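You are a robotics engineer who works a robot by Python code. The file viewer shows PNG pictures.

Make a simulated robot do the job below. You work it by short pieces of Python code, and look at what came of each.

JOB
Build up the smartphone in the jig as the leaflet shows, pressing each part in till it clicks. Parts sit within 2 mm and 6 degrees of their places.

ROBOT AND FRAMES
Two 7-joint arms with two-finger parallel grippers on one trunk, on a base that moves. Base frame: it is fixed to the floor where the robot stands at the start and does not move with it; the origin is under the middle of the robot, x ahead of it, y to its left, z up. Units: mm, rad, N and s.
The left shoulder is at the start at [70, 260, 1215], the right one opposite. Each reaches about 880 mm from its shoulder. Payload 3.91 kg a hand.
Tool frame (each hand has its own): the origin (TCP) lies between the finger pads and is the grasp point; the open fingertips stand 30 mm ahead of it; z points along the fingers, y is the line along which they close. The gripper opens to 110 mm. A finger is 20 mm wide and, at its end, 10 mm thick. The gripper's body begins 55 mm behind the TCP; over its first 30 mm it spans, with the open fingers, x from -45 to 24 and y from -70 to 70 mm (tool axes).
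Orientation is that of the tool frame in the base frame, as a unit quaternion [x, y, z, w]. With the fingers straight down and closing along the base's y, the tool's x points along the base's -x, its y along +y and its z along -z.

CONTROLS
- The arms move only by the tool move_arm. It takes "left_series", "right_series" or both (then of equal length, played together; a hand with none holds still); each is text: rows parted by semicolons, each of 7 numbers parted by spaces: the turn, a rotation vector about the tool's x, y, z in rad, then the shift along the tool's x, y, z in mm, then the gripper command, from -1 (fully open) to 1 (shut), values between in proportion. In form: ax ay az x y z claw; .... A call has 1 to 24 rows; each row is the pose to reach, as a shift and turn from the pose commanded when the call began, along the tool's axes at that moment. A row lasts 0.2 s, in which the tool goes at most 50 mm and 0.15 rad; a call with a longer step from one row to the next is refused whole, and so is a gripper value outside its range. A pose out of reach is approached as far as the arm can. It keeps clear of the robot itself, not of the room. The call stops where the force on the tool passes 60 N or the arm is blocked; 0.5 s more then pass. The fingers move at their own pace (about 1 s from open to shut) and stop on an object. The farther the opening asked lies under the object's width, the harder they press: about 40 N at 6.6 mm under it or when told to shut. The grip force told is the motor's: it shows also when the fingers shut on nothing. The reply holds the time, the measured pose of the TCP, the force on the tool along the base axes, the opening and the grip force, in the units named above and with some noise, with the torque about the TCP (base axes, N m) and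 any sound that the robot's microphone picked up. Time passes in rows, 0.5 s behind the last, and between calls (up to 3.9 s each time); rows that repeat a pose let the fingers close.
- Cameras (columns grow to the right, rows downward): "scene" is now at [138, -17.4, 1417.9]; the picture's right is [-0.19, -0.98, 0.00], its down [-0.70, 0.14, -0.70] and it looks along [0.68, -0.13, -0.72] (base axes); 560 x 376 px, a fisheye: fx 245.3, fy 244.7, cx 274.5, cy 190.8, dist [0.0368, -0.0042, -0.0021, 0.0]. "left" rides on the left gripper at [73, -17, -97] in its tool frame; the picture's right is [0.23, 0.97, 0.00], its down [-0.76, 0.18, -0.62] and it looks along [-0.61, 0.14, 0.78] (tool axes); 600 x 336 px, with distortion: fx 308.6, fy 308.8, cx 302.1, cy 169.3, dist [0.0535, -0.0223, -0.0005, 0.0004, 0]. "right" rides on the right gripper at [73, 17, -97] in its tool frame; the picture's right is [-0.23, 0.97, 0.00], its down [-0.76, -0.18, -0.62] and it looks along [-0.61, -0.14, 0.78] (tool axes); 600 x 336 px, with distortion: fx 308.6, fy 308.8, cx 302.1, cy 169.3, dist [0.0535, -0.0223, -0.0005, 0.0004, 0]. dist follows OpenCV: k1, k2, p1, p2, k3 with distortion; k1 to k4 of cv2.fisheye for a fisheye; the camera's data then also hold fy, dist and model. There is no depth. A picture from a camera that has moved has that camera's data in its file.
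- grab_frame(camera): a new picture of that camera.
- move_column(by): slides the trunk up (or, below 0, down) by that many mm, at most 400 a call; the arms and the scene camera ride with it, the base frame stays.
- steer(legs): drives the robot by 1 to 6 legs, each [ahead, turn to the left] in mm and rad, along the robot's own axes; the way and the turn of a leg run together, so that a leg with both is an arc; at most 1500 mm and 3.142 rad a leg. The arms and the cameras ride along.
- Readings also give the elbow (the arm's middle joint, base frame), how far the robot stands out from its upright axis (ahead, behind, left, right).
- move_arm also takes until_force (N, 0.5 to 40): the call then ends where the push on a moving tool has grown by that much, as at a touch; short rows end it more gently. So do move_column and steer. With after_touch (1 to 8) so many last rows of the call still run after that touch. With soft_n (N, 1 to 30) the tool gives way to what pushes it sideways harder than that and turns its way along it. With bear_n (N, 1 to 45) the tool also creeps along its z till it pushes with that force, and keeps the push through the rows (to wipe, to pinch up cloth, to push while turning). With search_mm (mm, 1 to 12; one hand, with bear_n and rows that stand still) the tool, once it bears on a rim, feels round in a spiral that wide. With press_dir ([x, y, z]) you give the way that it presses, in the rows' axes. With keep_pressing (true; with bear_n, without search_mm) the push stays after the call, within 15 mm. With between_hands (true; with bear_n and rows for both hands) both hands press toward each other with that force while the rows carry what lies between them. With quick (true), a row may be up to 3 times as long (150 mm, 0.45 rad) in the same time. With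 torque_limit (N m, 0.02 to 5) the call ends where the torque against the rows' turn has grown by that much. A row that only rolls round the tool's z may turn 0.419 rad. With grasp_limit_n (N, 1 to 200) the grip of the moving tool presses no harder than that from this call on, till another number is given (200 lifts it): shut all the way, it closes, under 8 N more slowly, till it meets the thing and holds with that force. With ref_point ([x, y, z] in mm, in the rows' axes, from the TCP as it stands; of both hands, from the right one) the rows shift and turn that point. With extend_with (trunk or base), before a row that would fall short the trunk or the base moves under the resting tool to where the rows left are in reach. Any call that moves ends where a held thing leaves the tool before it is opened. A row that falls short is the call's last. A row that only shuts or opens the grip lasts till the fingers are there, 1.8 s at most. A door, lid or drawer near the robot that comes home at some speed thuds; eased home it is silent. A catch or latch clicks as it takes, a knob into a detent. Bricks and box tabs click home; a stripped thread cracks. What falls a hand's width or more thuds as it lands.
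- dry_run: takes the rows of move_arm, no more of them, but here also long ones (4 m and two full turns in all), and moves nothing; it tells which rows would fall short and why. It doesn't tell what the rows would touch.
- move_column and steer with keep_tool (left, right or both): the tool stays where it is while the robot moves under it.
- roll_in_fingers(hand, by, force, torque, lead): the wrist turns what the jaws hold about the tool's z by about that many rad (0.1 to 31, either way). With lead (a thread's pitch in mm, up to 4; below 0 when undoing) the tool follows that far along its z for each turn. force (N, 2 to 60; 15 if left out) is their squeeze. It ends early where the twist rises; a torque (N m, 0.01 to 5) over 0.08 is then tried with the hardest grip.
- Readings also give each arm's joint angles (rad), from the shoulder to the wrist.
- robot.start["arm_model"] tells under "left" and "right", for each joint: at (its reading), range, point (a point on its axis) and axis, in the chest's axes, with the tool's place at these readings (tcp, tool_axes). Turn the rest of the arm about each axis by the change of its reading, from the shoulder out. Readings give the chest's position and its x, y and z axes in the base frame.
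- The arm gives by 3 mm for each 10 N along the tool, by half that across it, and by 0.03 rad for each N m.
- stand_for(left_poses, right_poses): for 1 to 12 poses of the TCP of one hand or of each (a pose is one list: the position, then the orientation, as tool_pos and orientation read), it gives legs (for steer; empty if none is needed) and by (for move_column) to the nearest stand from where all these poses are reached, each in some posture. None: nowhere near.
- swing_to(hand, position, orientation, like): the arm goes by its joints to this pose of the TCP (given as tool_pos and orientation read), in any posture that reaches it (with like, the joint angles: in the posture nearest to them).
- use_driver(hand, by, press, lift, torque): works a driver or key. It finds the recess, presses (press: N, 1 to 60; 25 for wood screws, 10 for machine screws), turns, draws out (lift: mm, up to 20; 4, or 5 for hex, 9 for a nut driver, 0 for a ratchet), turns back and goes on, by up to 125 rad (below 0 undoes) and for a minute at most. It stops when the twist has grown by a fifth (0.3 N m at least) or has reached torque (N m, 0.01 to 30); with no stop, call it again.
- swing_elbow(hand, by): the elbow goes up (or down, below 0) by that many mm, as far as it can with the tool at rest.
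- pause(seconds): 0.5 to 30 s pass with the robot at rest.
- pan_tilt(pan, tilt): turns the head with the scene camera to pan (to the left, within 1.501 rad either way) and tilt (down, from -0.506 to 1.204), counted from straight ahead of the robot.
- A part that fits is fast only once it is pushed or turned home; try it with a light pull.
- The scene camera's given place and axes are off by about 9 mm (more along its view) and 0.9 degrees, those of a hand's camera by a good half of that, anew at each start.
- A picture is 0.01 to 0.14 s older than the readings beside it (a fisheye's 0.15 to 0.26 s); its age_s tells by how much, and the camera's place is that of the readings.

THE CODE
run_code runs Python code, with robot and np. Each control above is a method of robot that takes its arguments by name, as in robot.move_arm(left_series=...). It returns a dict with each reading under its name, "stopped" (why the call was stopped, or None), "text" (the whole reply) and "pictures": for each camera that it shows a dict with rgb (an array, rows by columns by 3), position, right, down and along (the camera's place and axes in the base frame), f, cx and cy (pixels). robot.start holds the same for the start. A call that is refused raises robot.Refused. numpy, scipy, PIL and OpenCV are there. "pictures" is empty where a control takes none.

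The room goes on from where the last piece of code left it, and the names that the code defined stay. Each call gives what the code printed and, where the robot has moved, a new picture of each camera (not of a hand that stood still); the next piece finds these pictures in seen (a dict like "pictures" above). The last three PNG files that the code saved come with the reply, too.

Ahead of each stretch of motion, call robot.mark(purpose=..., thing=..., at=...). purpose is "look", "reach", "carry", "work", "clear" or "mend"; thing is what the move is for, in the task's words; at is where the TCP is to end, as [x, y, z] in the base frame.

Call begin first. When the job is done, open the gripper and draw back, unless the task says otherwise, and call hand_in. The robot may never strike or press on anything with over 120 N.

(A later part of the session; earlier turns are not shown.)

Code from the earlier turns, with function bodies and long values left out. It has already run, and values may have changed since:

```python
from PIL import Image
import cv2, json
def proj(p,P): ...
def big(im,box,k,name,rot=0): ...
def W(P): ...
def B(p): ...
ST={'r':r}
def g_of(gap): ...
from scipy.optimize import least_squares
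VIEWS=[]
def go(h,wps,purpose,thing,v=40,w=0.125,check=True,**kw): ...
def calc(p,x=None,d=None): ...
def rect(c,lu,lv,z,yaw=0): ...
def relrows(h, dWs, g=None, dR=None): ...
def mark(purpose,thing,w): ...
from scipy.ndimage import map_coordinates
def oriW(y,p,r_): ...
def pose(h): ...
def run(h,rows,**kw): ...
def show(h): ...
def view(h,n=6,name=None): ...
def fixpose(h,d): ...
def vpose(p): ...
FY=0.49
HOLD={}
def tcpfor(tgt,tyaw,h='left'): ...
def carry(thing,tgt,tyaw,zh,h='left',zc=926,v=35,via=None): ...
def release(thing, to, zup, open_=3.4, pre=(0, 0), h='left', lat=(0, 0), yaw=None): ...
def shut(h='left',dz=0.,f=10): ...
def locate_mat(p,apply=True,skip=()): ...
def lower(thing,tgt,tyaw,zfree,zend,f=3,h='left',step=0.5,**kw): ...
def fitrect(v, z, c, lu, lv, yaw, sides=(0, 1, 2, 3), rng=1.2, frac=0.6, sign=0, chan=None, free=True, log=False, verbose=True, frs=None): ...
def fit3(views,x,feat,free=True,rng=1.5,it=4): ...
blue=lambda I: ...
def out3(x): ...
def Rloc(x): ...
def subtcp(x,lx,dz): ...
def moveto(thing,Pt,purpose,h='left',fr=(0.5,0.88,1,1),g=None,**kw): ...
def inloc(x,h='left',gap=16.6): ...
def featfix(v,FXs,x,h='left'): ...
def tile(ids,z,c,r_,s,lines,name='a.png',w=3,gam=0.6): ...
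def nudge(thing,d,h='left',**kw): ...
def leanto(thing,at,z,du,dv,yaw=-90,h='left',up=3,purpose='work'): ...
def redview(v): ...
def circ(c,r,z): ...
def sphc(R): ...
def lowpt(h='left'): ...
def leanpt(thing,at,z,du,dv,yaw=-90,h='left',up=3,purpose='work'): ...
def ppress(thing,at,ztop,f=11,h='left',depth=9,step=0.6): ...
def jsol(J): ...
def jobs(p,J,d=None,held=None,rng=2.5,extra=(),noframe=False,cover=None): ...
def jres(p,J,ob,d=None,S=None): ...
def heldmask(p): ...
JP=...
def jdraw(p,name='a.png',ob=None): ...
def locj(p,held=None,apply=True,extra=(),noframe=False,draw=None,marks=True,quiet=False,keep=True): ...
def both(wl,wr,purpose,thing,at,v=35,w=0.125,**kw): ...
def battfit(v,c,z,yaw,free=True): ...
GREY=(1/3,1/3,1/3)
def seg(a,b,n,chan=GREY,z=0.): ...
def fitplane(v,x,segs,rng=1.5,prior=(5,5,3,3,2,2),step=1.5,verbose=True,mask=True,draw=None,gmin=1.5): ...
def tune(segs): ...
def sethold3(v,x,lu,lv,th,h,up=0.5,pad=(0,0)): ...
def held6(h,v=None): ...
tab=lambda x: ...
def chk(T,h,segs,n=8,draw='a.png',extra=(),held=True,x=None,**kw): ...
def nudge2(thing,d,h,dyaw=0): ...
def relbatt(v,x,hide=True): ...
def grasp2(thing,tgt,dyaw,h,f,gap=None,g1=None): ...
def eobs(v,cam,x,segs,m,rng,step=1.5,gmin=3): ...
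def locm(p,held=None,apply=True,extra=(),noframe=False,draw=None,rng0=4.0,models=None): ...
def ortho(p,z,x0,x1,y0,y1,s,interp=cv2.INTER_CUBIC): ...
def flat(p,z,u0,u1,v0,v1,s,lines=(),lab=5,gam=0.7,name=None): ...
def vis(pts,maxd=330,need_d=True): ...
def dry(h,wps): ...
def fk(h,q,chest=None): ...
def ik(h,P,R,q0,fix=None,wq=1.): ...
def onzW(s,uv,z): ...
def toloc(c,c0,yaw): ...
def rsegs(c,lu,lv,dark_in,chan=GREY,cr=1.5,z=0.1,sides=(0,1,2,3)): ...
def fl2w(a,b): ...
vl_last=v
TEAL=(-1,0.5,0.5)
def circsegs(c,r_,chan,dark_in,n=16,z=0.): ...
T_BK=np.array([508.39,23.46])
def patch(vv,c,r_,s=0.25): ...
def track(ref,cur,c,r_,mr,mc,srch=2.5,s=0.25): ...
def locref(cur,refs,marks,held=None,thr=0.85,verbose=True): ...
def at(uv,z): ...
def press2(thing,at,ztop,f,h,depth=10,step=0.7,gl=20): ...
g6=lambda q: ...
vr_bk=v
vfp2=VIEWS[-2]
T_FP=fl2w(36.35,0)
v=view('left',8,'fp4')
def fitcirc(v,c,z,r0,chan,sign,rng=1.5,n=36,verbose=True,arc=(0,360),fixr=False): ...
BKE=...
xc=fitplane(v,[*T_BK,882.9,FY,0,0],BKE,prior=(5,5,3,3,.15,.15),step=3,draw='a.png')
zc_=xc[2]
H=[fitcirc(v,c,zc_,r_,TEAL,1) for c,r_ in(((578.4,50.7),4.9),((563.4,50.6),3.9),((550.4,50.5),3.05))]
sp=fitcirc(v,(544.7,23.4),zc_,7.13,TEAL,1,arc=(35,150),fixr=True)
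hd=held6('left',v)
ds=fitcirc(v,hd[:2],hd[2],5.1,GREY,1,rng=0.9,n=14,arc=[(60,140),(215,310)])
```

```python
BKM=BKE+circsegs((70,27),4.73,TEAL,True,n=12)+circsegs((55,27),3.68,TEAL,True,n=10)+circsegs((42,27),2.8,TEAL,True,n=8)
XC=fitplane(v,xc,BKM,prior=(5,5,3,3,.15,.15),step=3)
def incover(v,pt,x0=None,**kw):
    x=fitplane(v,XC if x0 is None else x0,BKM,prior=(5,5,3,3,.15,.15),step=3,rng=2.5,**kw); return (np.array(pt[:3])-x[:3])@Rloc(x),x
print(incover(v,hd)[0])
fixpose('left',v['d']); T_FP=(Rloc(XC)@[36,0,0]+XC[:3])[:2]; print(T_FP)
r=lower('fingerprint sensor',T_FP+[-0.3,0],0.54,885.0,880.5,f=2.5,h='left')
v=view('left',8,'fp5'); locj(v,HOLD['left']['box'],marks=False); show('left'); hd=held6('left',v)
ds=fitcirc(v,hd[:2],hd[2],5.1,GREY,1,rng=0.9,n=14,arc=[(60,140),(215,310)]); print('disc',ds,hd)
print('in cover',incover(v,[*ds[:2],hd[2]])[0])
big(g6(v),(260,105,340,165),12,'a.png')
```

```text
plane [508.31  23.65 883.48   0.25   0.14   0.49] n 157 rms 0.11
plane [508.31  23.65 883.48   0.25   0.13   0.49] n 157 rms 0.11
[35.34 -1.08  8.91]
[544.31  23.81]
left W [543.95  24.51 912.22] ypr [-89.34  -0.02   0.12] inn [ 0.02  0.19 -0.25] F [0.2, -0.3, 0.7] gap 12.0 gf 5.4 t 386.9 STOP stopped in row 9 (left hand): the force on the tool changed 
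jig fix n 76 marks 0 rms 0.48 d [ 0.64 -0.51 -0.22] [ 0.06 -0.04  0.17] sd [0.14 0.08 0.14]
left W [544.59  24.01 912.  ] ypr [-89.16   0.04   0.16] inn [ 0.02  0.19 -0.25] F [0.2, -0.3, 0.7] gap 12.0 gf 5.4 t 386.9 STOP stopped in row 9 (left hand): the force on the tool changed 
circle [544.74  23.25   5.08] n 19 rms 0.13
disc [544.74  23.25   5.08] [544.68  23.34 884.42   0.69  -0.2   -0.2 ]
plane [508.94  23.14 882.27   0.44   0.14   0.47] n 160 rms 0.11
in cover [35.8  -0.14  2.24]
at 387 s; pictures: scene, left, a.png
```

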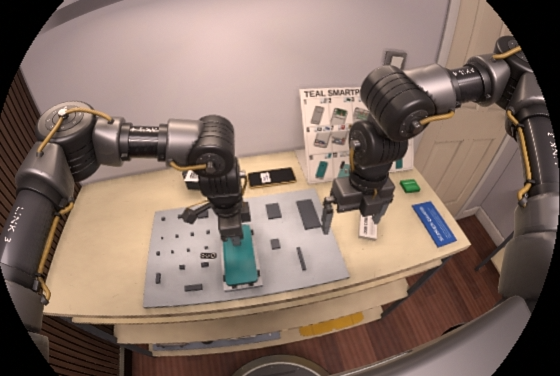

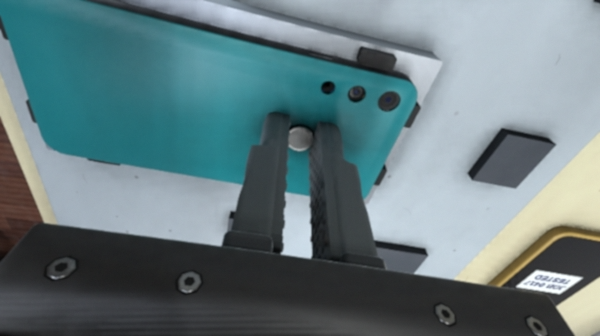

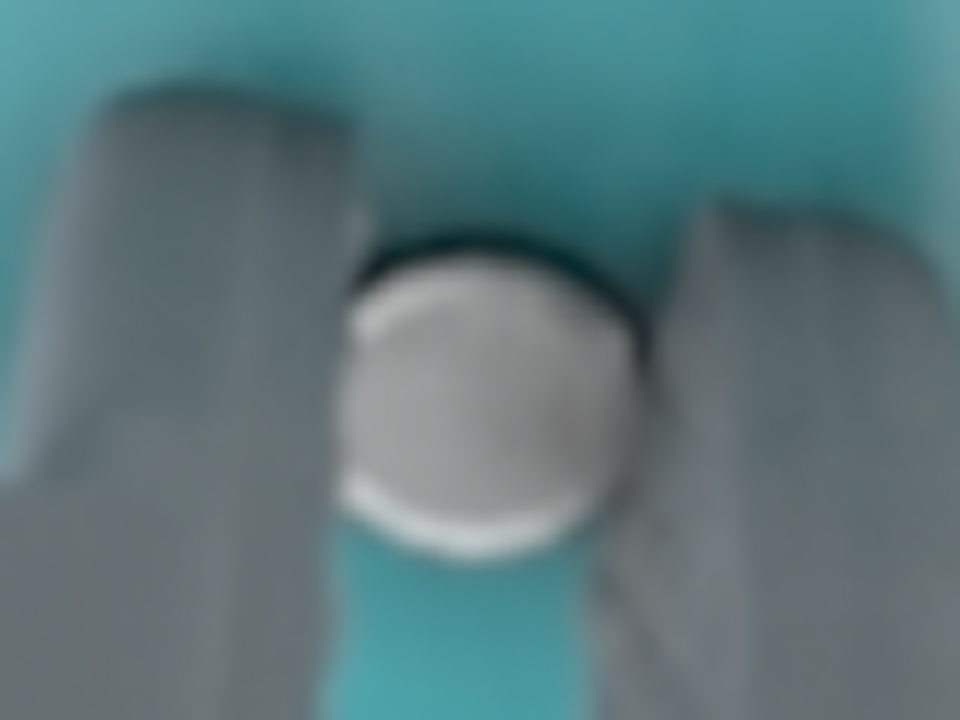

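```python
P=W(pose('left')[0])
r=release('fingerprint sensor',(P[0],P[1]-0.5),887.0,open_=3.4,h='left')
v=view('left',8,'fp6'); locj(v,None,marks=False); show('left')
_,xc=incover(v,[0,0,0]); ctr=Rloc(xc)@[36,0,2.1]+xc[:3]
ds=fitcirc(v,ctr[:2],ctr[2],5.1,GREY,1,rng=1.0,n=14,arc=[(40,150),(205,320)]); print('disc in cover',(np.r_[ds[:2],ctr[2]]-xc[:3])@Rloc(xc))
big(g6(v),(260,100,340,160),12,'a.png')
```

```text
left W [544.43  23.81 917.26] ypr [-89.21  -0.01   0.16] inn [-0.84  1.64  1.4 ] F [-0.1, 0.4, 0.8] gap 14.9 gf 0.1 t 388.3 
jig fix n 76 marks 0 rms 0.58 d [0.15 0.56 0.13] [0.08 0.02 0.11] sd [0.14 0.09 0.15]
left W [544.59  24.37 917.39] ypr [-89.1    0.07   0.14] inn [-0.84  1.64  1.4 ] F [-0.1, 0.4, 0.8] gap 14.9 gf 0.1 t 388.3 
plane [508.89  23.11 882.26   0.49   0.15   0.52] n 159 rms 0.10
circle [544.69  23.14   4.96] n 26 rms 0.07
disc in cover [35.78 -0.26  2.1 ]
at 388 s; pictures: scene, left, a.png
```

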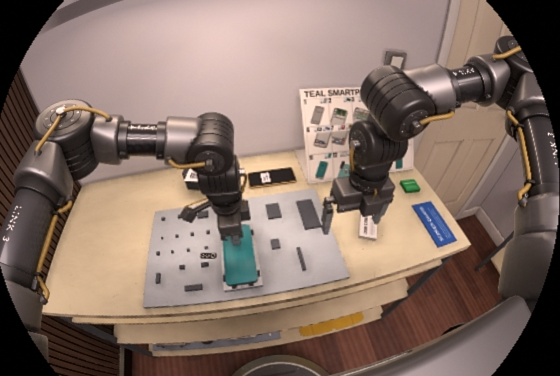

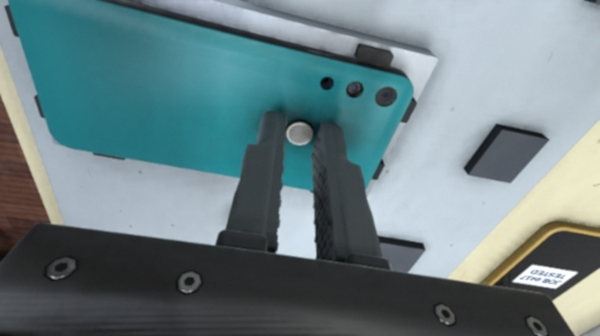

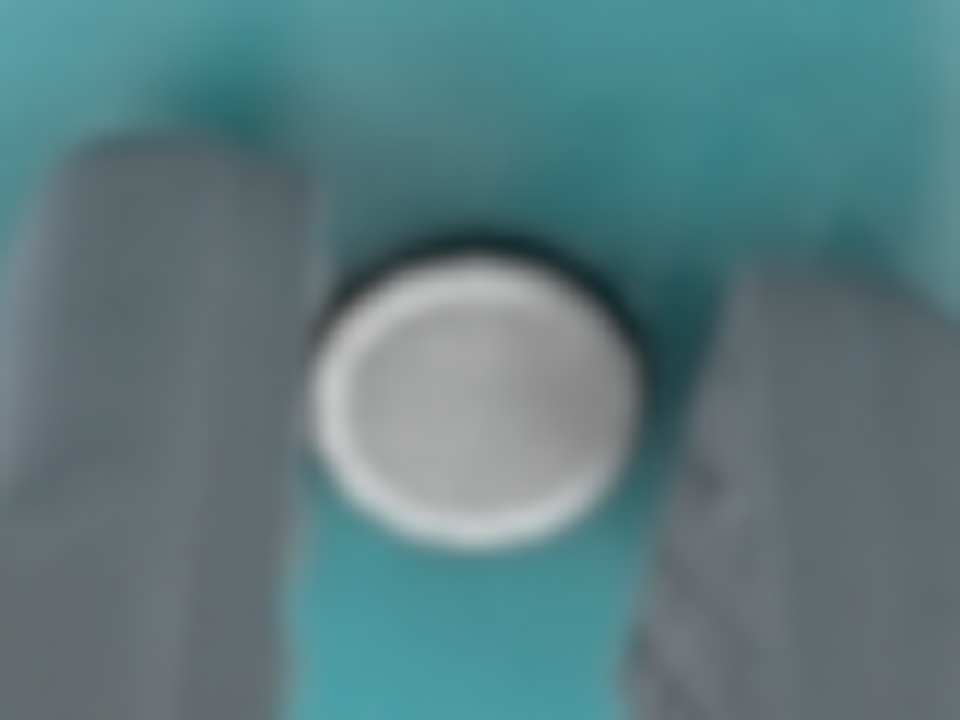

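```python
r=press2('fingerprint sensor',(544.6,23.4),884.4,13,'left',depth=9,gl=10)
v=view('left',8,'fp7'); locj(v,None,marks=False); show('left'); _,xc=incover(v,[0,0,0]); print('tips above cover',W(pose('left')[0])[2]-30-(Rloc(xc)@[36,0,0]+xc[:3])[2])
```

```text
>> heard: snap
left W [544.65  23.34 912.43] ypr [-89.1    0.07   0.14] inn [ 0.23 -0.32  1.36] F [0.1, 0.1, 0.4] gap 0.2 gf 29.3 t 392.3 STOP stopped in row 16 (left hand): the force on the tool changed
heard snap
jig fix n 79 marks 0 rms 0.69 d [-0.2  -0.87  0.96] [ 0.12  0.01 -0.07] sd [0.14 0.1  0.15]
left W [544.45  22.46 913.39] ypr [-89.18   0.19   0.13] inn [ 0.23 -0.32  1.36] F [0.1, 0.1, 0.4] gap 0.2 gf 29.3 t 392.3 STOP stopped in row 16 (left hand): the force on the tool changed
plane [508.83  23.16 882.2    0.42   0.1    0.55] n 162 rms 0.10
tips above cover 1.2502181241729886
at 392 s; pictures: scene, left
```

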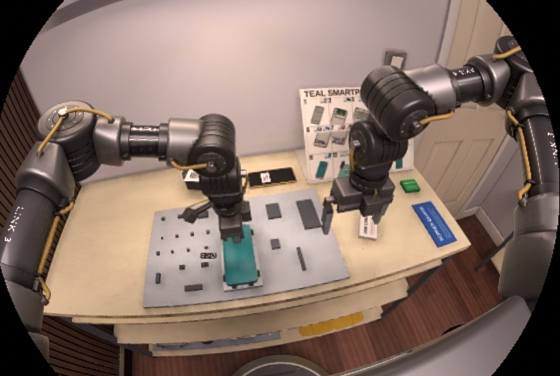

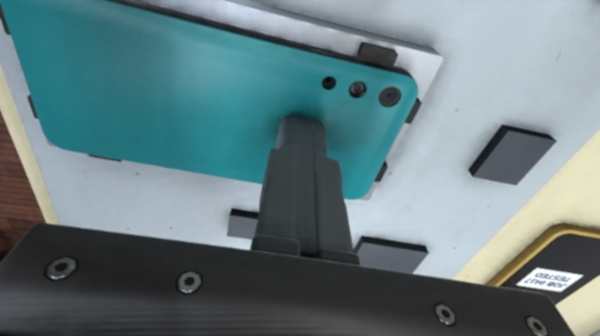

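```python
i_r=vr_bk; 
a=flat(vr_bk,863,485,560,65,135,8,lab=10); b=flat(vl_last,863,485,560,65,135,8,lab=10)
Image.fromarray(np.hstack([a,b])).save('a.png')
a=flat(vr_bk,867.8,485,560,65,135,8,lab=10); b=flat(vl_last,867.8,485,560,65,135,8,lab=10)
Image.fromarray(np.hstack([a,b])).save('b.png')
a=flat(VIEWS[182],867,485,560,65,135,8,lab=10); b=flat(VIEWS[130],867,485,560,65,135,8,lab=10)
Image.fromarray(np.hstack([a,b])).save('c.png')
print(JP if len(str(JP))<1500 else str(JP)[:1500])
```

```text
{'cu': np.float64(508.3873806335628), 'cv': np.float64(23.46309006148991), 'hu': np.float64(82.03660418042627), 'hv': np.float64(37.31767662044949), 'rc': np.float64(8.671102100035815), 'fz0': np.float64(873.8407979036971), 'fz1': np.float64(881.3497563144218), 'su': np.float64(60.116584817853855), 'sl': np.float64(15.570045467521803), 'so': np.float64(43.544997924217625), 'ev': np.float64(19.413878783935942), 'el': np.float64(11.563652140965605), 'eo': np.float64(88.17934703570383), 'bz1': np.float64(877.6834913345352), 'bz0': np.float64(872.751851376441)}
at 392 s; pictures: a.png, b.png, c.png
```

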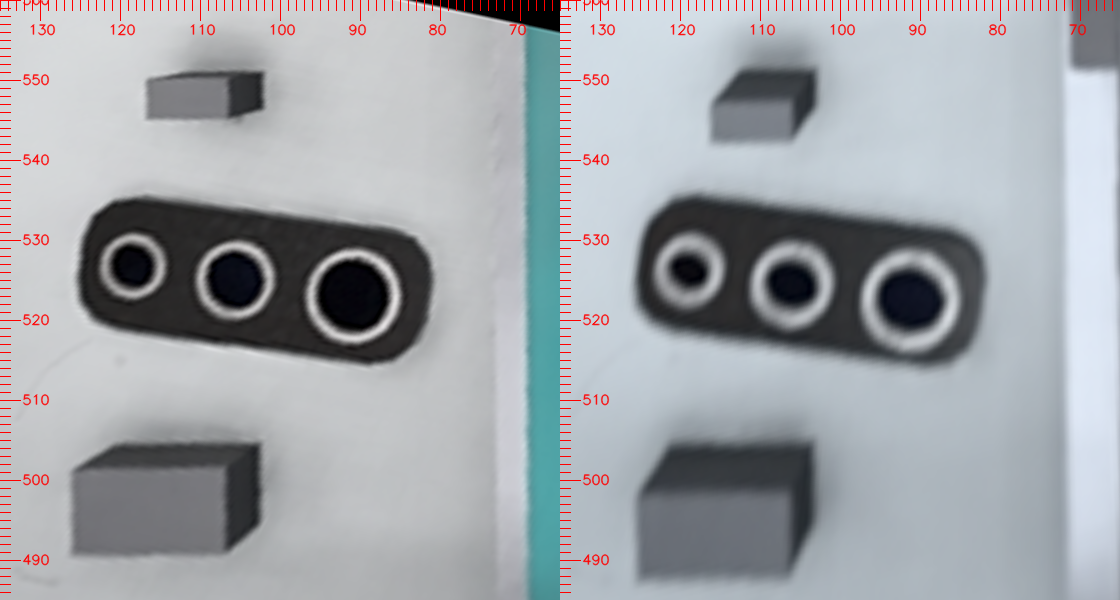

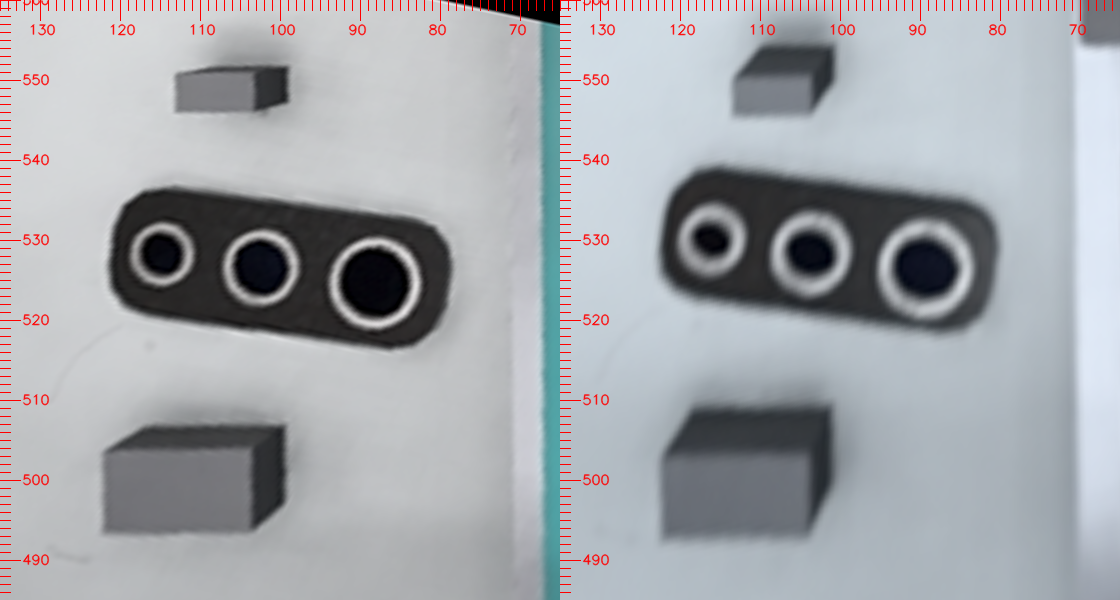

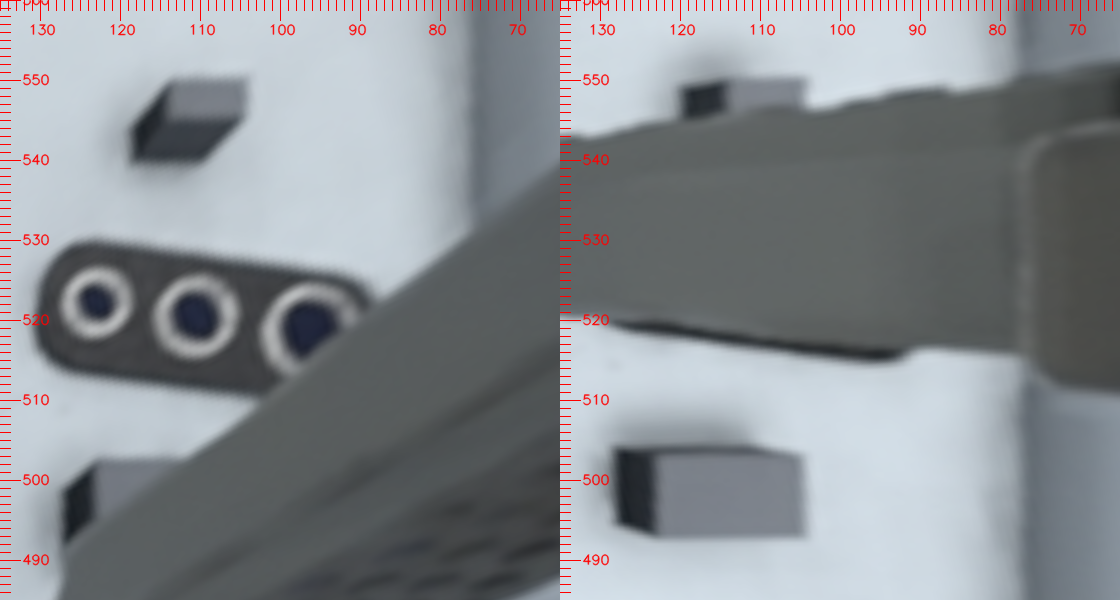

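```python
p=W(pose('left')[0])
wps=[(B([p[0],p[1],921]),None,None),(B([p[0]-3,p[1]+12,927]),None,None),(B([524,84,925]),oriW(-97.9,0,0),g_of(25)),(B([522.8,90.3,907]),None,None)]
print(dry('left',wps+[(B([522.8,90.3,890]),None,None),(B([522.8,90.3,926]),None,None),(B([579,51,926]),oriW(0.5,0,0),None),(B([579,51,910]),None,None)]))
q,e=ik('left',B([579,51,912]),oriW(0.5,0,0),np.array(ST['left_joint angles'])+[0,0,0,0,0,0,1.5]); print(q,e,ST['left_joint angles'])
s0=robot.start['pictures']['scene']['rgb']; Image.fromarray(s0).resize((1120,752),Image.BICUBIC).save('a.png')
v0=VIEWS[0]; Image.fromarray(v0['rgb']).resize((1200,672),Image.BICUBIC).save('b.png')
```

```text
every row is in reach
[ 1.62  0.11 -1.75  1.53 -1.4   0.05  3.  ] 0.0008163241761701005 [1.735, 0.035, -1.915, 1.67, -1.215, 0.126, 1.641]
at 392 s; pictures: scene, a.png, b.png
```

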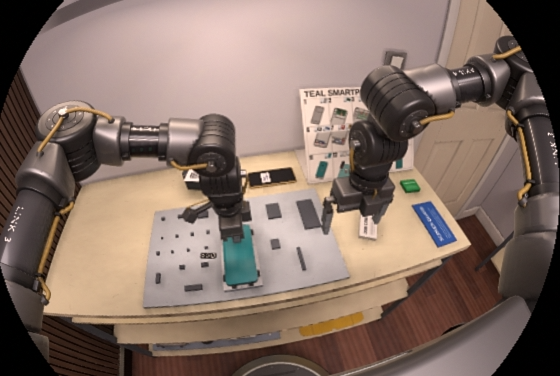

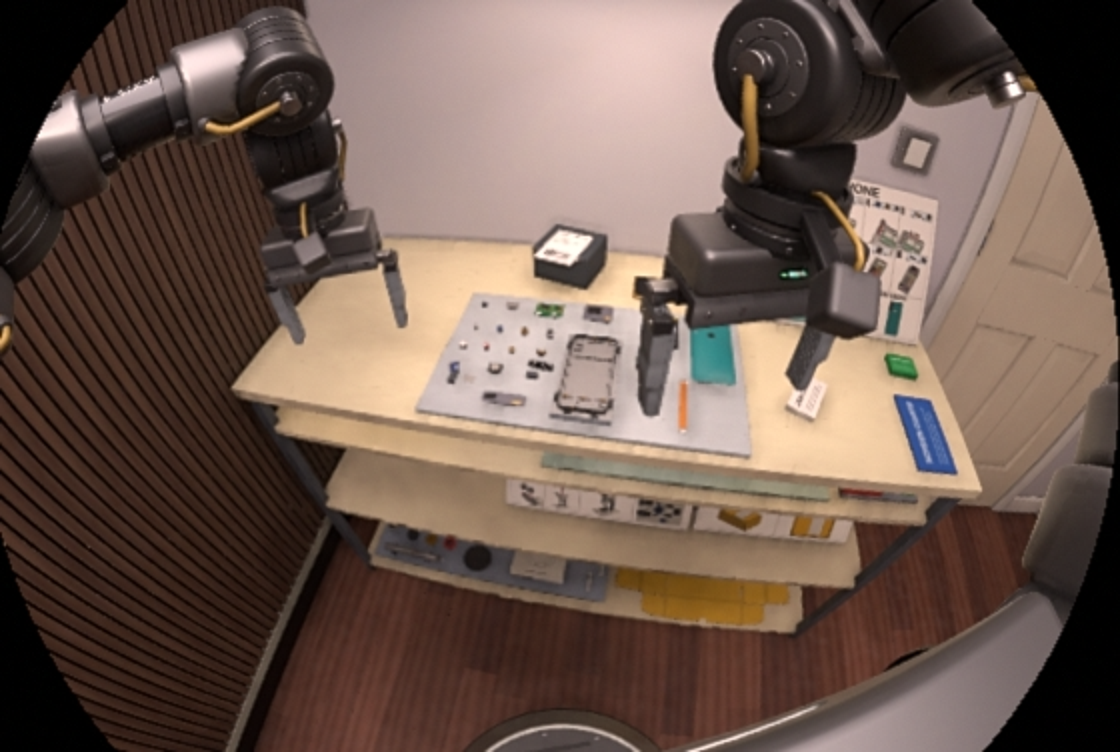

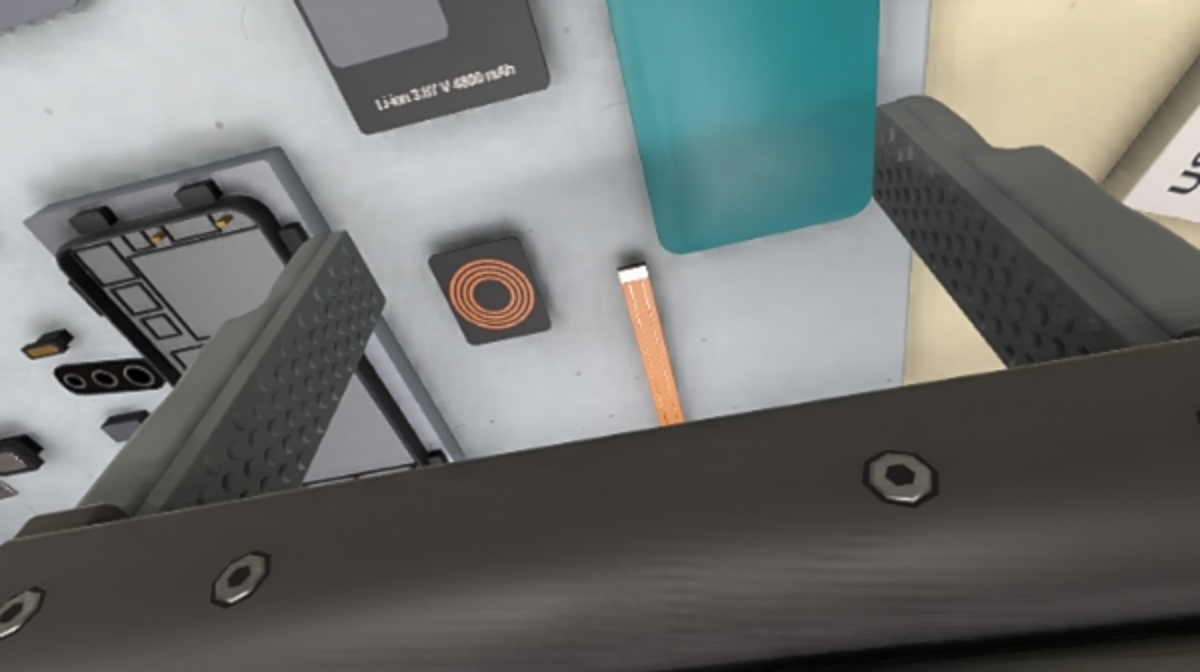

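```python
t=dry('left',wps+[(B([522.8,90.3,890]),None,None),(B([522.8,90.3,926]),None,None),(B([579,51,926]),oriW(3.0,0,0),None),(B([579,51,910]),None,None)]); print(t)
if t.startswith('every'):
    r=go('left',wps,'reach','camera bezel',v=30,grasp_limit_n=9)
    v=view('left',8,'bz1'); locate_mat(v); show('left'); vbz=v
    Image.fromarray(v['rgb']).resize((1200,672),Image.BICUBIC).save('a.png')
    a=flat(v,862.1,485,560,65,135,8,lab=10); b=flat(v,867,485,560,65,135,8,lab=10)
    Image.fromarray(np.hstack([a,b])).save('b.png')
```

```text
every row is in reach
left W [523.2   90.87 907.47] ypr [-98.01  -0.07  -0.04] inn [0.86 1.22 1.02] F [-0.1, 0.5, -0.6] gap 25.4 gf 0.2 t 393.8 
mat fix: dust 6 marks 3 rms 0.32 d [-0.5   0.61 -0.04] [0.05 0.02 0.11] sd [0.12 0.11 0.12]
left W [522.7   91.48 907.43] ypr [-97.9   -0.02  -0.07] inn [0.86 1.22 1.02] F [-0.1, 0.5, -0.6] gap 25.4 gf 0.2 t 393.8
at 394 s; pictures: scene, left, a.png, b.png
```

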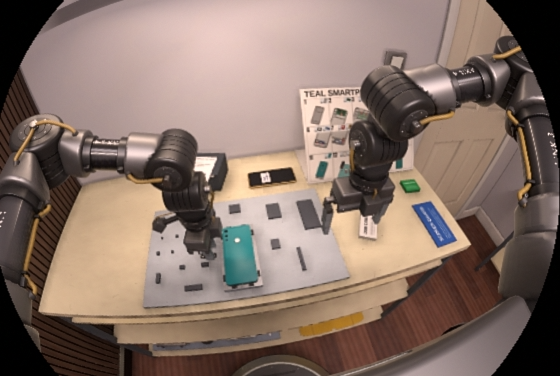

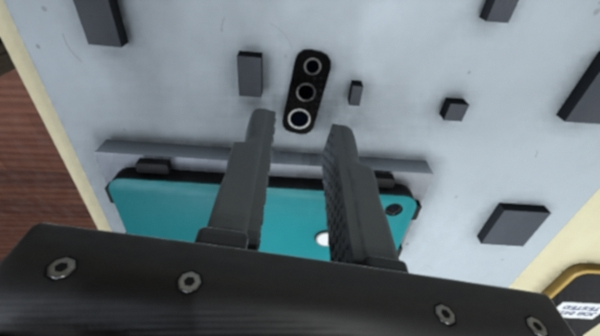

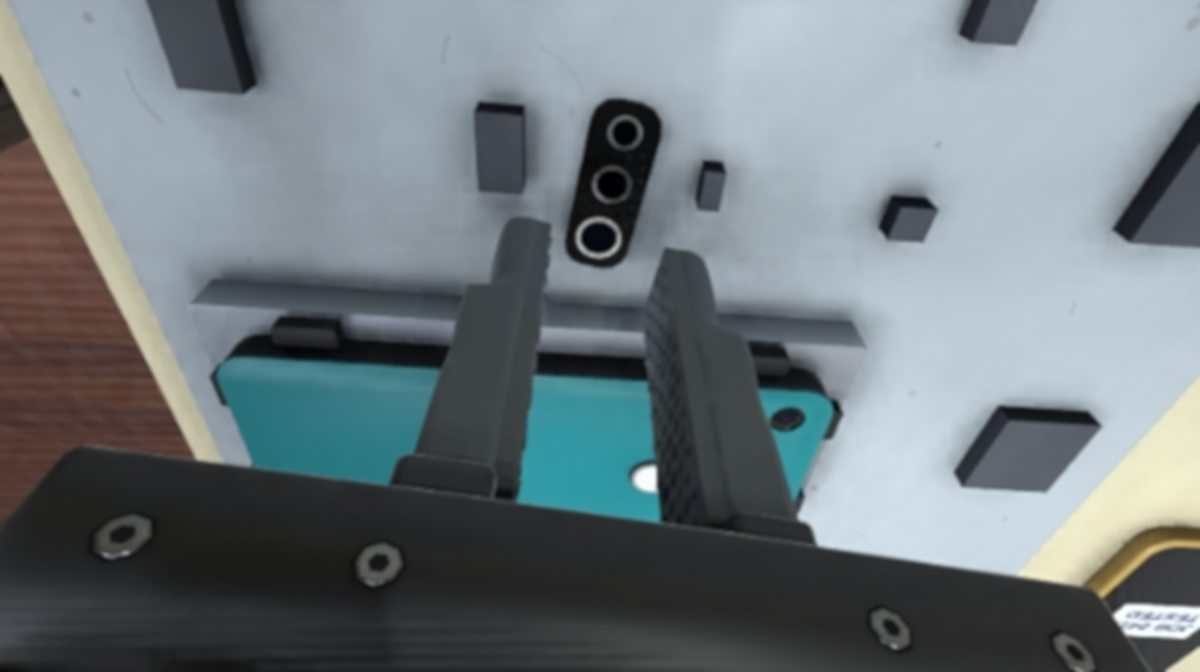

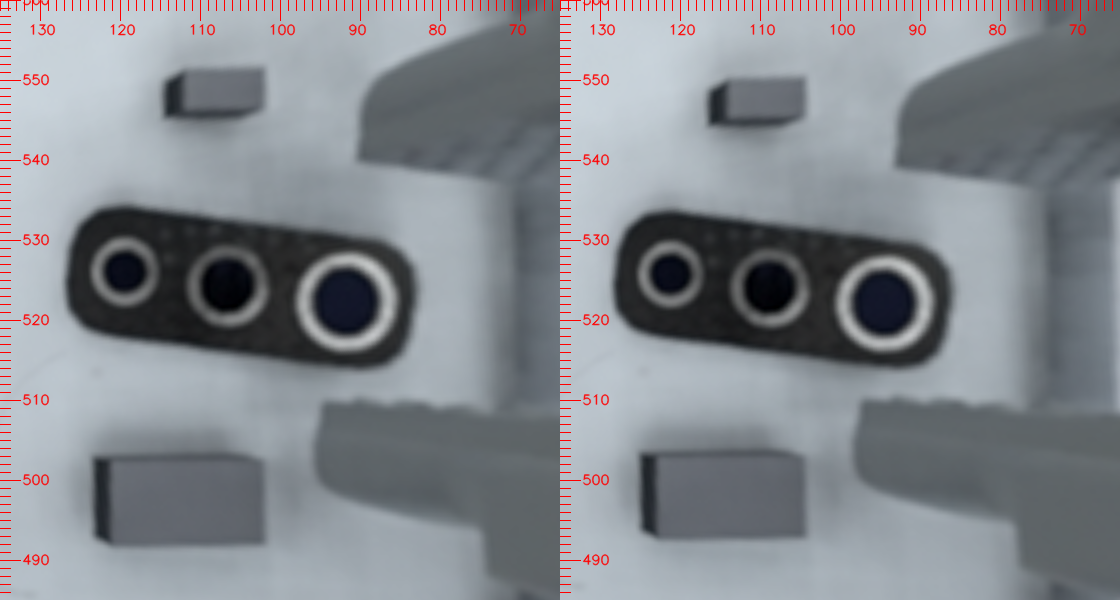

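```python
R3=[fitcirc(v,c,862.1,r_,GREY,-1,rng=1.0) for c,r_ in(((522.3,91.8),6.3),((524.3,106.7),5.1),((526.15,119.6),4.3))]
I3=[fitcirc(v,c,862.1,r_,GREY,1,rng=1.0) for c,r_ in(((522.3,91.8),4.5),((524.3,106.7),3.5),((526.15,119.6),2.6))]
yb=np.degrees(np.arctan2(*(R3[0][:2]-R3[2][:2])[::-1])); print(yb,np.linalg.norm(R3[0][:2]-R3[1][:2]),np.linalg.norm(R3[2][:2]-R3[1][:2]))
xo=fitrect(v,861.5,(524.1,104.7),44,17,yb,sign=-1,frs={0:(-.25,.25),2:(-.25,.25),1:(-.65,.65),3:(-.65,.65)})
print([toloc(q,xo,yb).round(2) for q in R3])
el=np.array([np.cos(np.radians(yb)),np.sin(np.radians(yb))]); G=xo[:2]+el*14.8; print('grip',G)
P=W(pose('left')[0]); lat=G-P[:2]; z0=P[2]-30
zs=[873,869,866,863.5]+list(np.arange(862.6,856.5,-0.5)); g=g_of(22.4)
mark('reach','camera bezel',[*G,890.2])
r=run('left',relrows('left',[[lat[0],lat[1],z-z0] for z in zs],g=[g]*len(zs)),until_force=2.5); show('left')
v=view('left',8,'bz2'); locate_mat(v,skip=('bz1',)); show('left')
a=flat(v,861.5,485,560,65,135,12,lab=10,name='b.png')
```

```text
circle [522.25  91.64   6.14] n 36 rms 0.05
circle [524.27 106.5    5.04] n 36 rms 0.03
circle [526.04 119.37   4.21] n 36 rms 0.03
circle [522.26  91.72   4.39] n 36 rms 0.04
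circle [524.29 106.54   3.49] n 36 rms 0.02
circle [526.03 119.4    2.75] n 36 rms 0.01
-97.78032171817628 14.993866158658415 12.989678285761373
rect c [524.04 104.61] yaw -97.74 size [44.03 16.73] n [ 4 23  4 23] rms 0.04
[array([13.09, -0.02]), array([-1.91, -0.03]), array([-14.9 ,  -0.02])]
grip [522.04  89.94]
left W [522.04  90.01 890.4 ] ypr [-97.98  -0.05  -0.03] inn [-0.01  0.28 -0.02] F [-0.8, 0.6, 0.9] gap 24.0 gf 0.0 t 396.7 STOP stopped in row 12 (left hand): the force on the tool changed
mat fix: dust 4 marks 2 rms 0.27 d [-0.31  0.2  -0.49] [-0.01 -0.07 -0.1 ] sd [0.11 0.1  0.14]
left W [521.73  90.21 889.91] ypr [-98.08  -0.06   0.05] inn [-0.01  0.28 -0.02] F [-0.8, 0.6, 0.9] gap 24.0 gf 0.0 t 396.7 STOP stopped in row 12 (left hand): the force on the tool changed
at 397 s; pictures: scene, left, b.png
```

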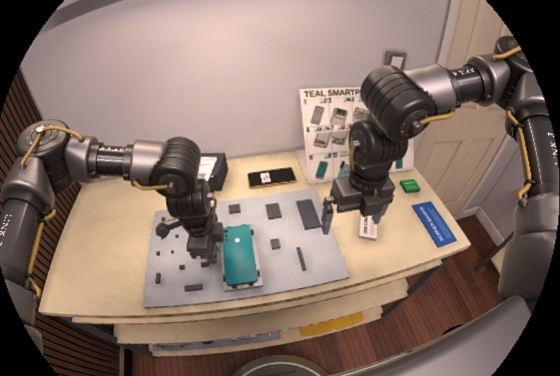

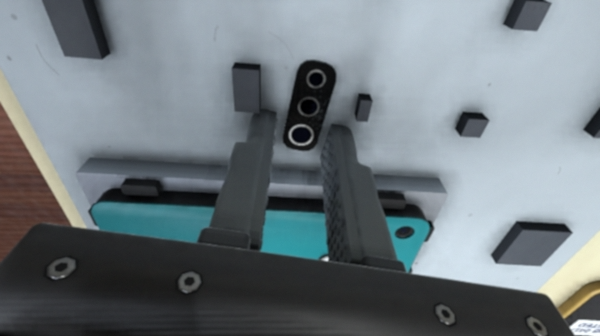

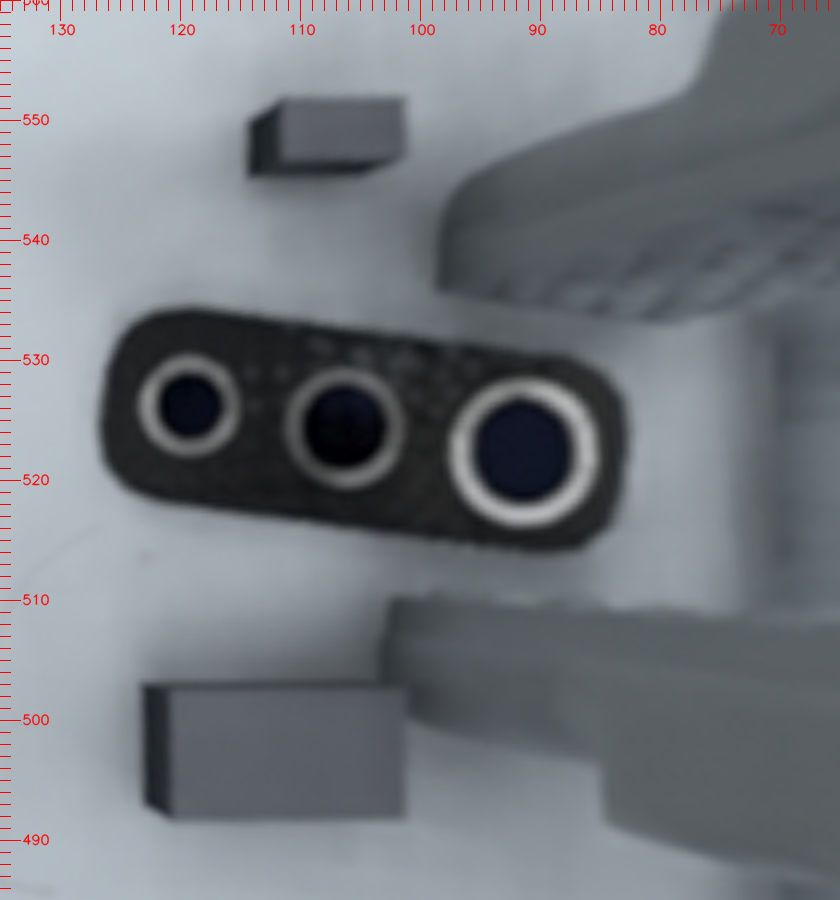

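```python
BZS=[]
for a,ro,ri in((13.09,6.14,4.39),(-1.91,5.04,3.49),(-14.9,4.21,2.75)):
    BZS+=circsegs((a,0),ro,GREY,False,n=12)+circsegs((a,0),ri,GREY,True,n=12)
BZO=[seg((-15,8.36),(2,8.36),(0,-1),GREY,-.6),seg((-15,-8.36),(2,-8.36),(0,1),GREY,-.6),seg((-22.0,-2),(-22.0,2),(1,0),GREY,-.6)]
x0=fitplane(v,[*xo[:2],862.1,yb,0,0],BZS+BZO,prior=(5,5,2,3,2,2),rng=0.8,mask=False)
mark('reach','camera bezel',W(pose('left')[0]))
r=shut('left',0.2,9)
v=view('left',8,'bz3'); locate_mat(v,skip=('bz1','bz2','bz3')); show('left')
x=fitplane(v,x0,BZS+BZO,prior=(5,5,2,3,3,3),rng=0.9,mask=False,draw='a.png'); print(x[:3]-W(vpose(v)[0])+[0,0,30])
big(g6(v),(250,50,360,170),8,'b.png')
```

```text
plane [524.11 104.56 861.87 -97.87  -0.01  -0.15] n 171 rms 0.04
left W [521.99  90.37 890.05] ypr [-98.11  -0.13   0.02] inn [ 1.5   0.89 -0.3 ] F [0.1, -0.8, 0.3] gap 16.6 gf 6.2 t 398.1 
mat fix: dust 4 marks 0 rms 0.26 d [ 0.04 -0.49 -0.16] [-0.02  0.04  0.09] sd [0.12 0.11 0.13]
left W [522.03  89.88 889.9 ] ypr [-98.03  -0.16  -0.01] inn [ 1.5   0.89 -0.3 ] F [0.1, -0.8, 0.3] gap 16.6 gf 6.2 t 398.1 
plane [523.94 104.56 862.19 -97.52   0.04   0.45] n 171 rms 0.05
[ 1.91 14.68  2.29]
at 398 s; pictures: scene, left, a.png, b.png
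```

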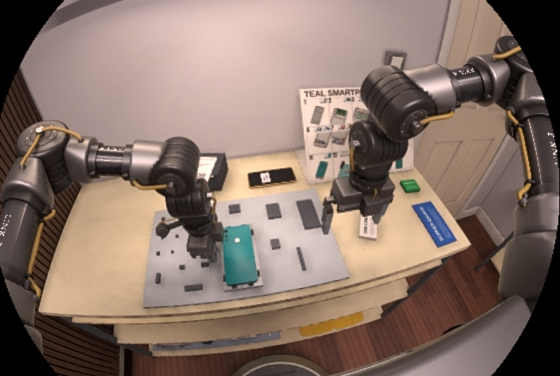

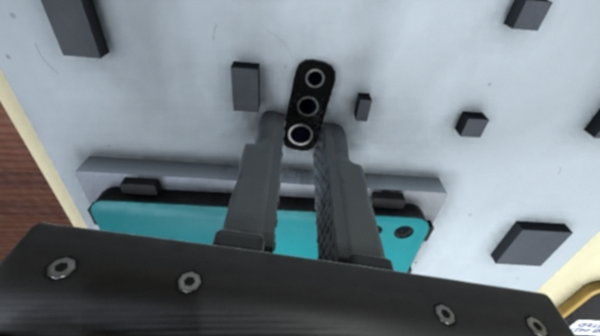

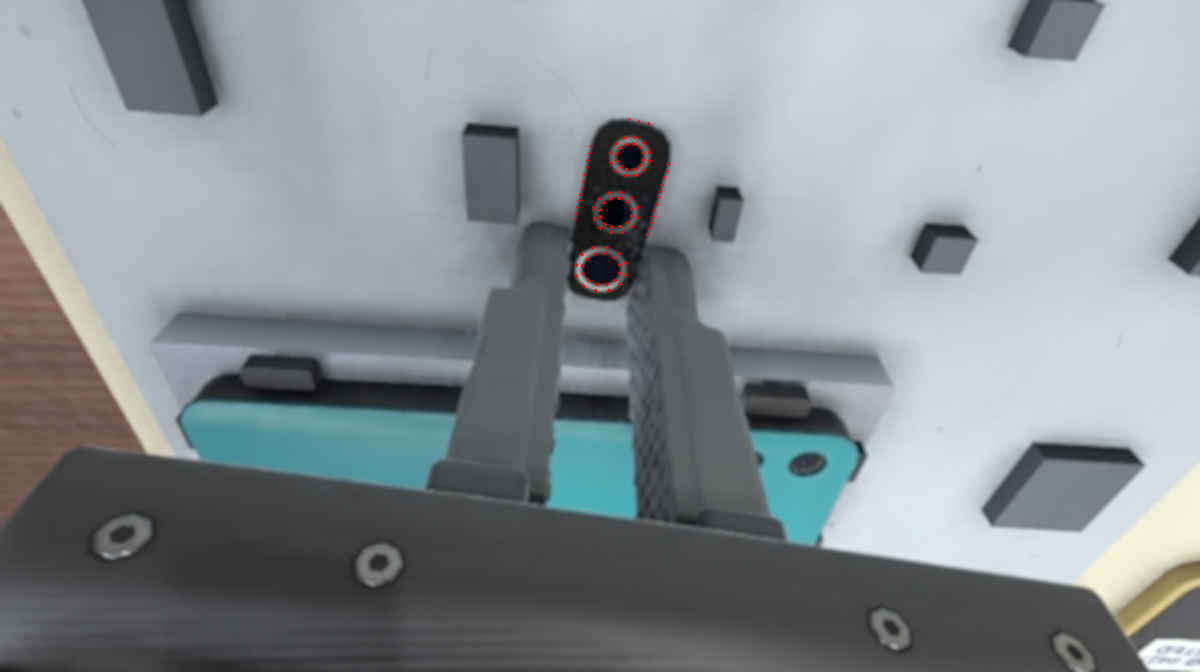

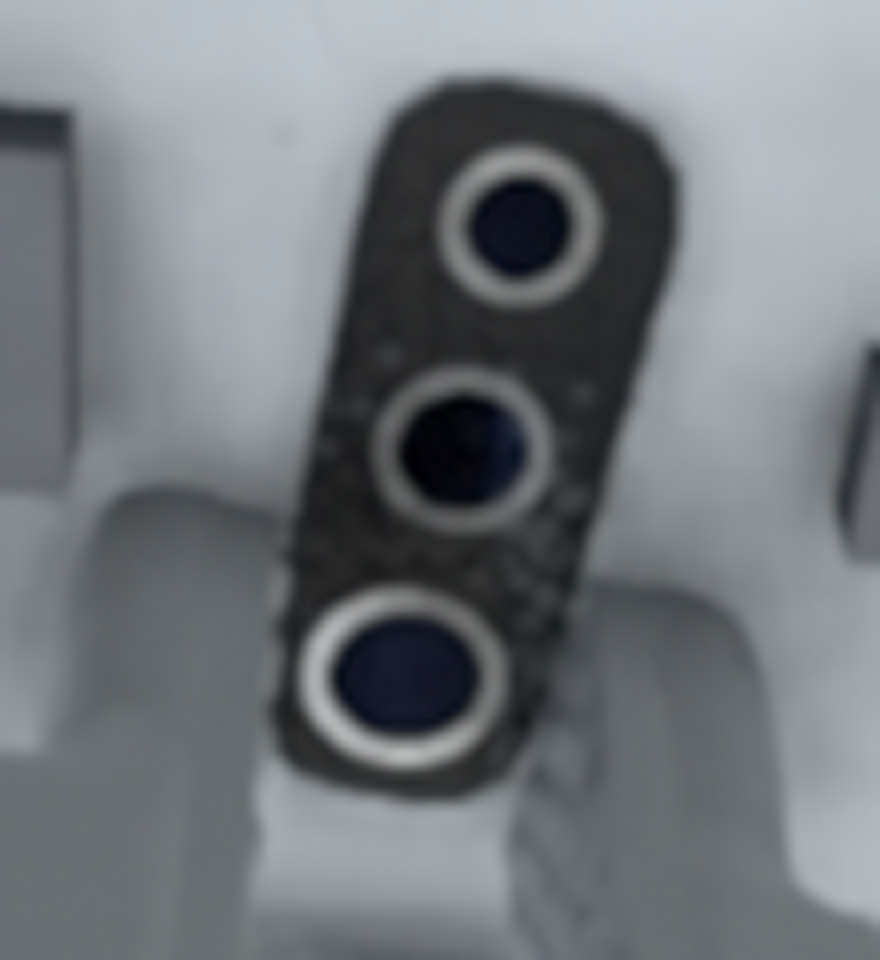

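```python
sethold3(v,x,44,16.7,2.0,'left'); T_BZ=fl2w(56.9,27.0); print(T_BZ,tcpfor(T_BZ,FY,'left'))
r=carry('camera bezel',T_BZ,FY,918.5,'left',zc=929)
v=view('left',8,'bz4'); print(ST['left_joint angles'])
x=fitplane(v,held6('left',v),BZS,prior=(5,5,1,3,3,3),rng=0.9,mask=False,draw='a.png'); print(held6('left',v))
Image.fromarray(v['rgb']).resize((1200,672),Image.BICUBIC).save('b.png')
```

```text
in hand [14.88 -0.15 27.67] rel yaw 0.51
[565.06  50.95] (array([579.94,  51.09]), np.float64(-0.02164690479215836))
left W [578.93  51.32 919.01] ypr [-0.36 -0.08 -0.14] inn [-1.53  0.34  0.77] F [-0.9, -0.2, -0.3] gap 16.6 gf 5.7 t 402.0 
[1.63, 0.115, -1.74, 1.543, -1.408, 0.063, 2.99]
plane [564.43  51.28 890.63   0.1   -0.43  -0.05] n 144 rms 0.04
[564.08  51.19 891.32   0.15   0.12   0.32]
at 402 s; pictures: scene, left, a.png, b.png
```

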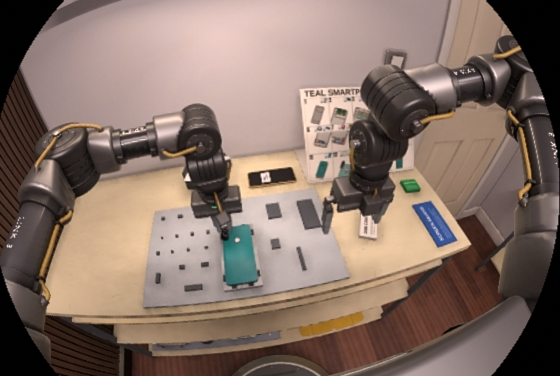

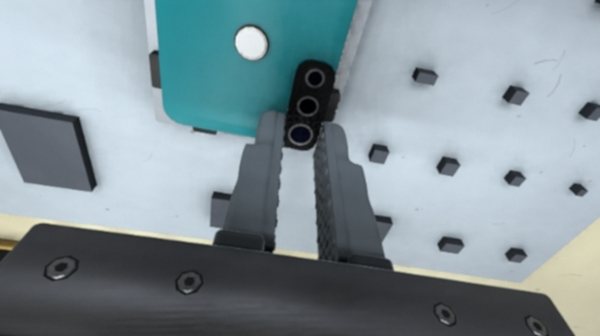

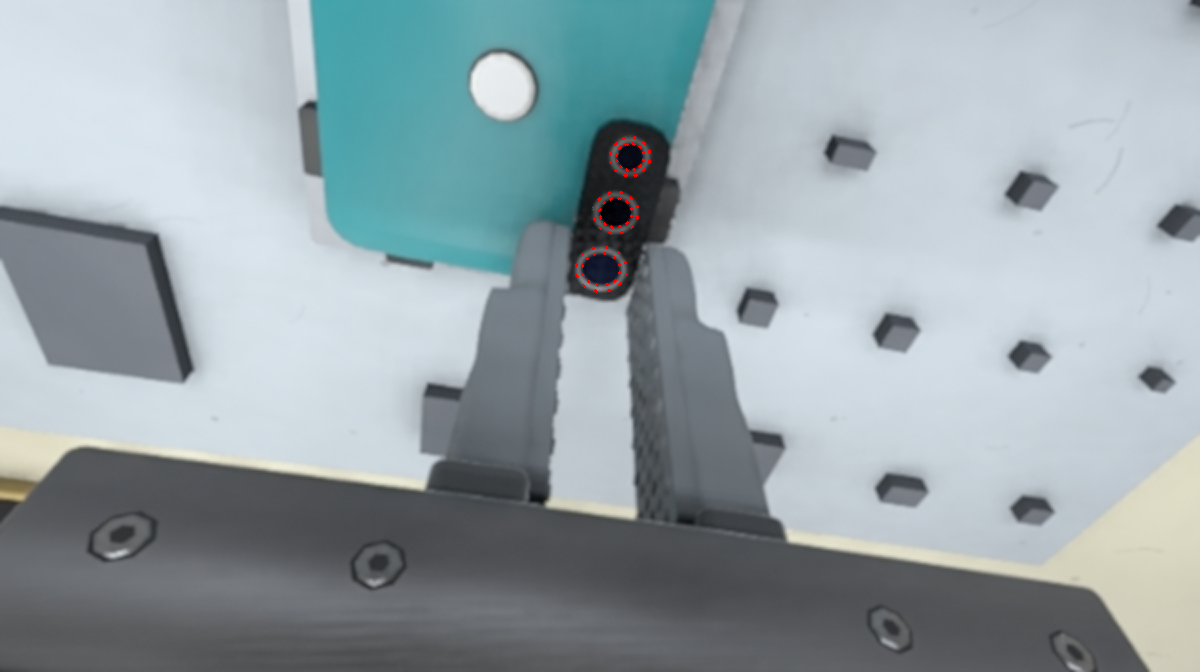

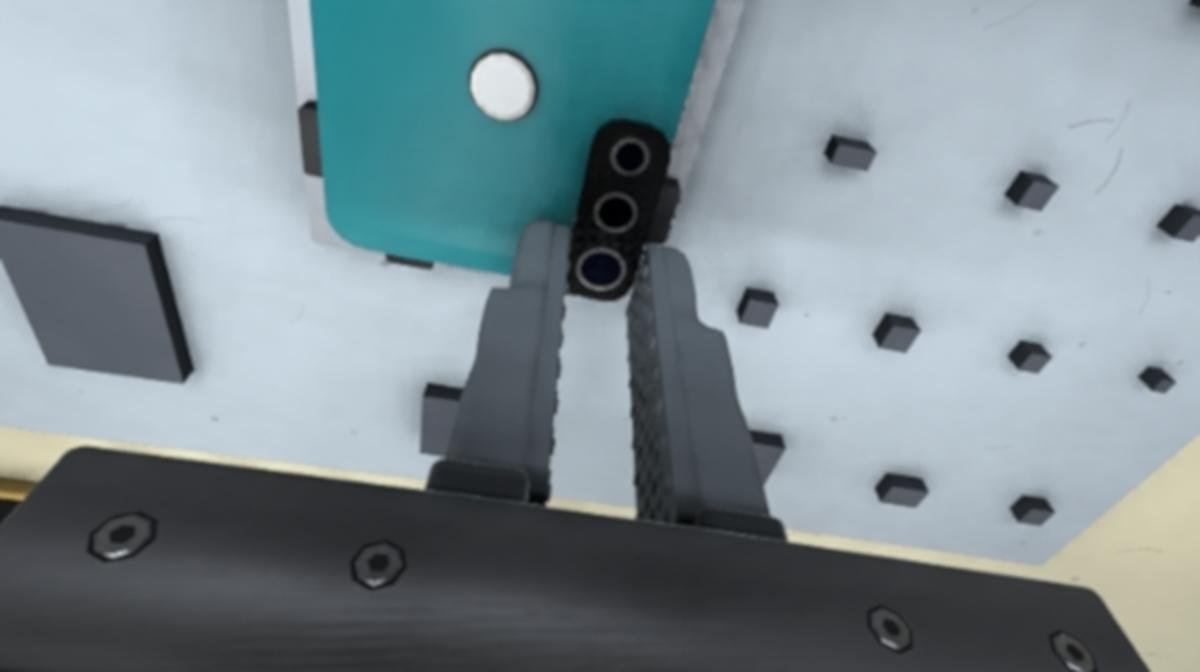

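```python
BK2=[seg((0,37.5),(36,37.5),(0,1),TEAL,-.6),seg((5,-37.5),(72,-37.5),(0,-1),TEAL,-.6),seg((82,-28),(82,4),(1,0),TEAL,-.4)]+circsegs((36,0),6.45,GREY,False,n=24,z=1.0)
def bzerr(v,xb,draw=None):
    xc=fitplane(v,[*T_BK,882.9,FY,0,0],BK2,prior=(5,5,3,3,.15,.15),step=3,rng=3,draw=draw,mask=True); print({int(k):float(a) for k,(a,b) in fitplane.res.items() if k<3})
    l=(xb[:3]-xc[:3])@Rloc(xc); print('bezel in cover',l,'err',l[:2]-[56.9,27],'yaw err %.2f'%(xb[3]-xc[3])); return xc,l
xb=fitplane(v,held6('left',v),BZS,prior=(5,5,.1,3,.3,.3),rng=0.9,mask=False)
xc,l=bzerr(v,xb,'a.png')
d=locate_mat(v,apply=False,skip=('bz1','bz2','bz3')); print(held6('left',v)); v.pop('d',None)
```

```text
plane [564.12  51.2  891.28   0.16   0.14   0.23] n 144 rms 0.04
plane [508.16  23.07 882.05   0.13  -0.04   0.  ] n 79 rms 0.12
{0: 0.05, 1: 0.02, 2: 0.1}
bezel in cover [56.03 28.01  9.18] err [-0.87  1.01] yaw err 0.03
mat fix: dust 8 marks 0 rms 0.14 d [0.38 0.6  0.68] [ 0.01 -0.05 -0.11] sd [0.18 0.21 0.33]
[564.49  51.82 891.98   0.04   0.08   0.33]
at 402 s; pictures: a.png
```

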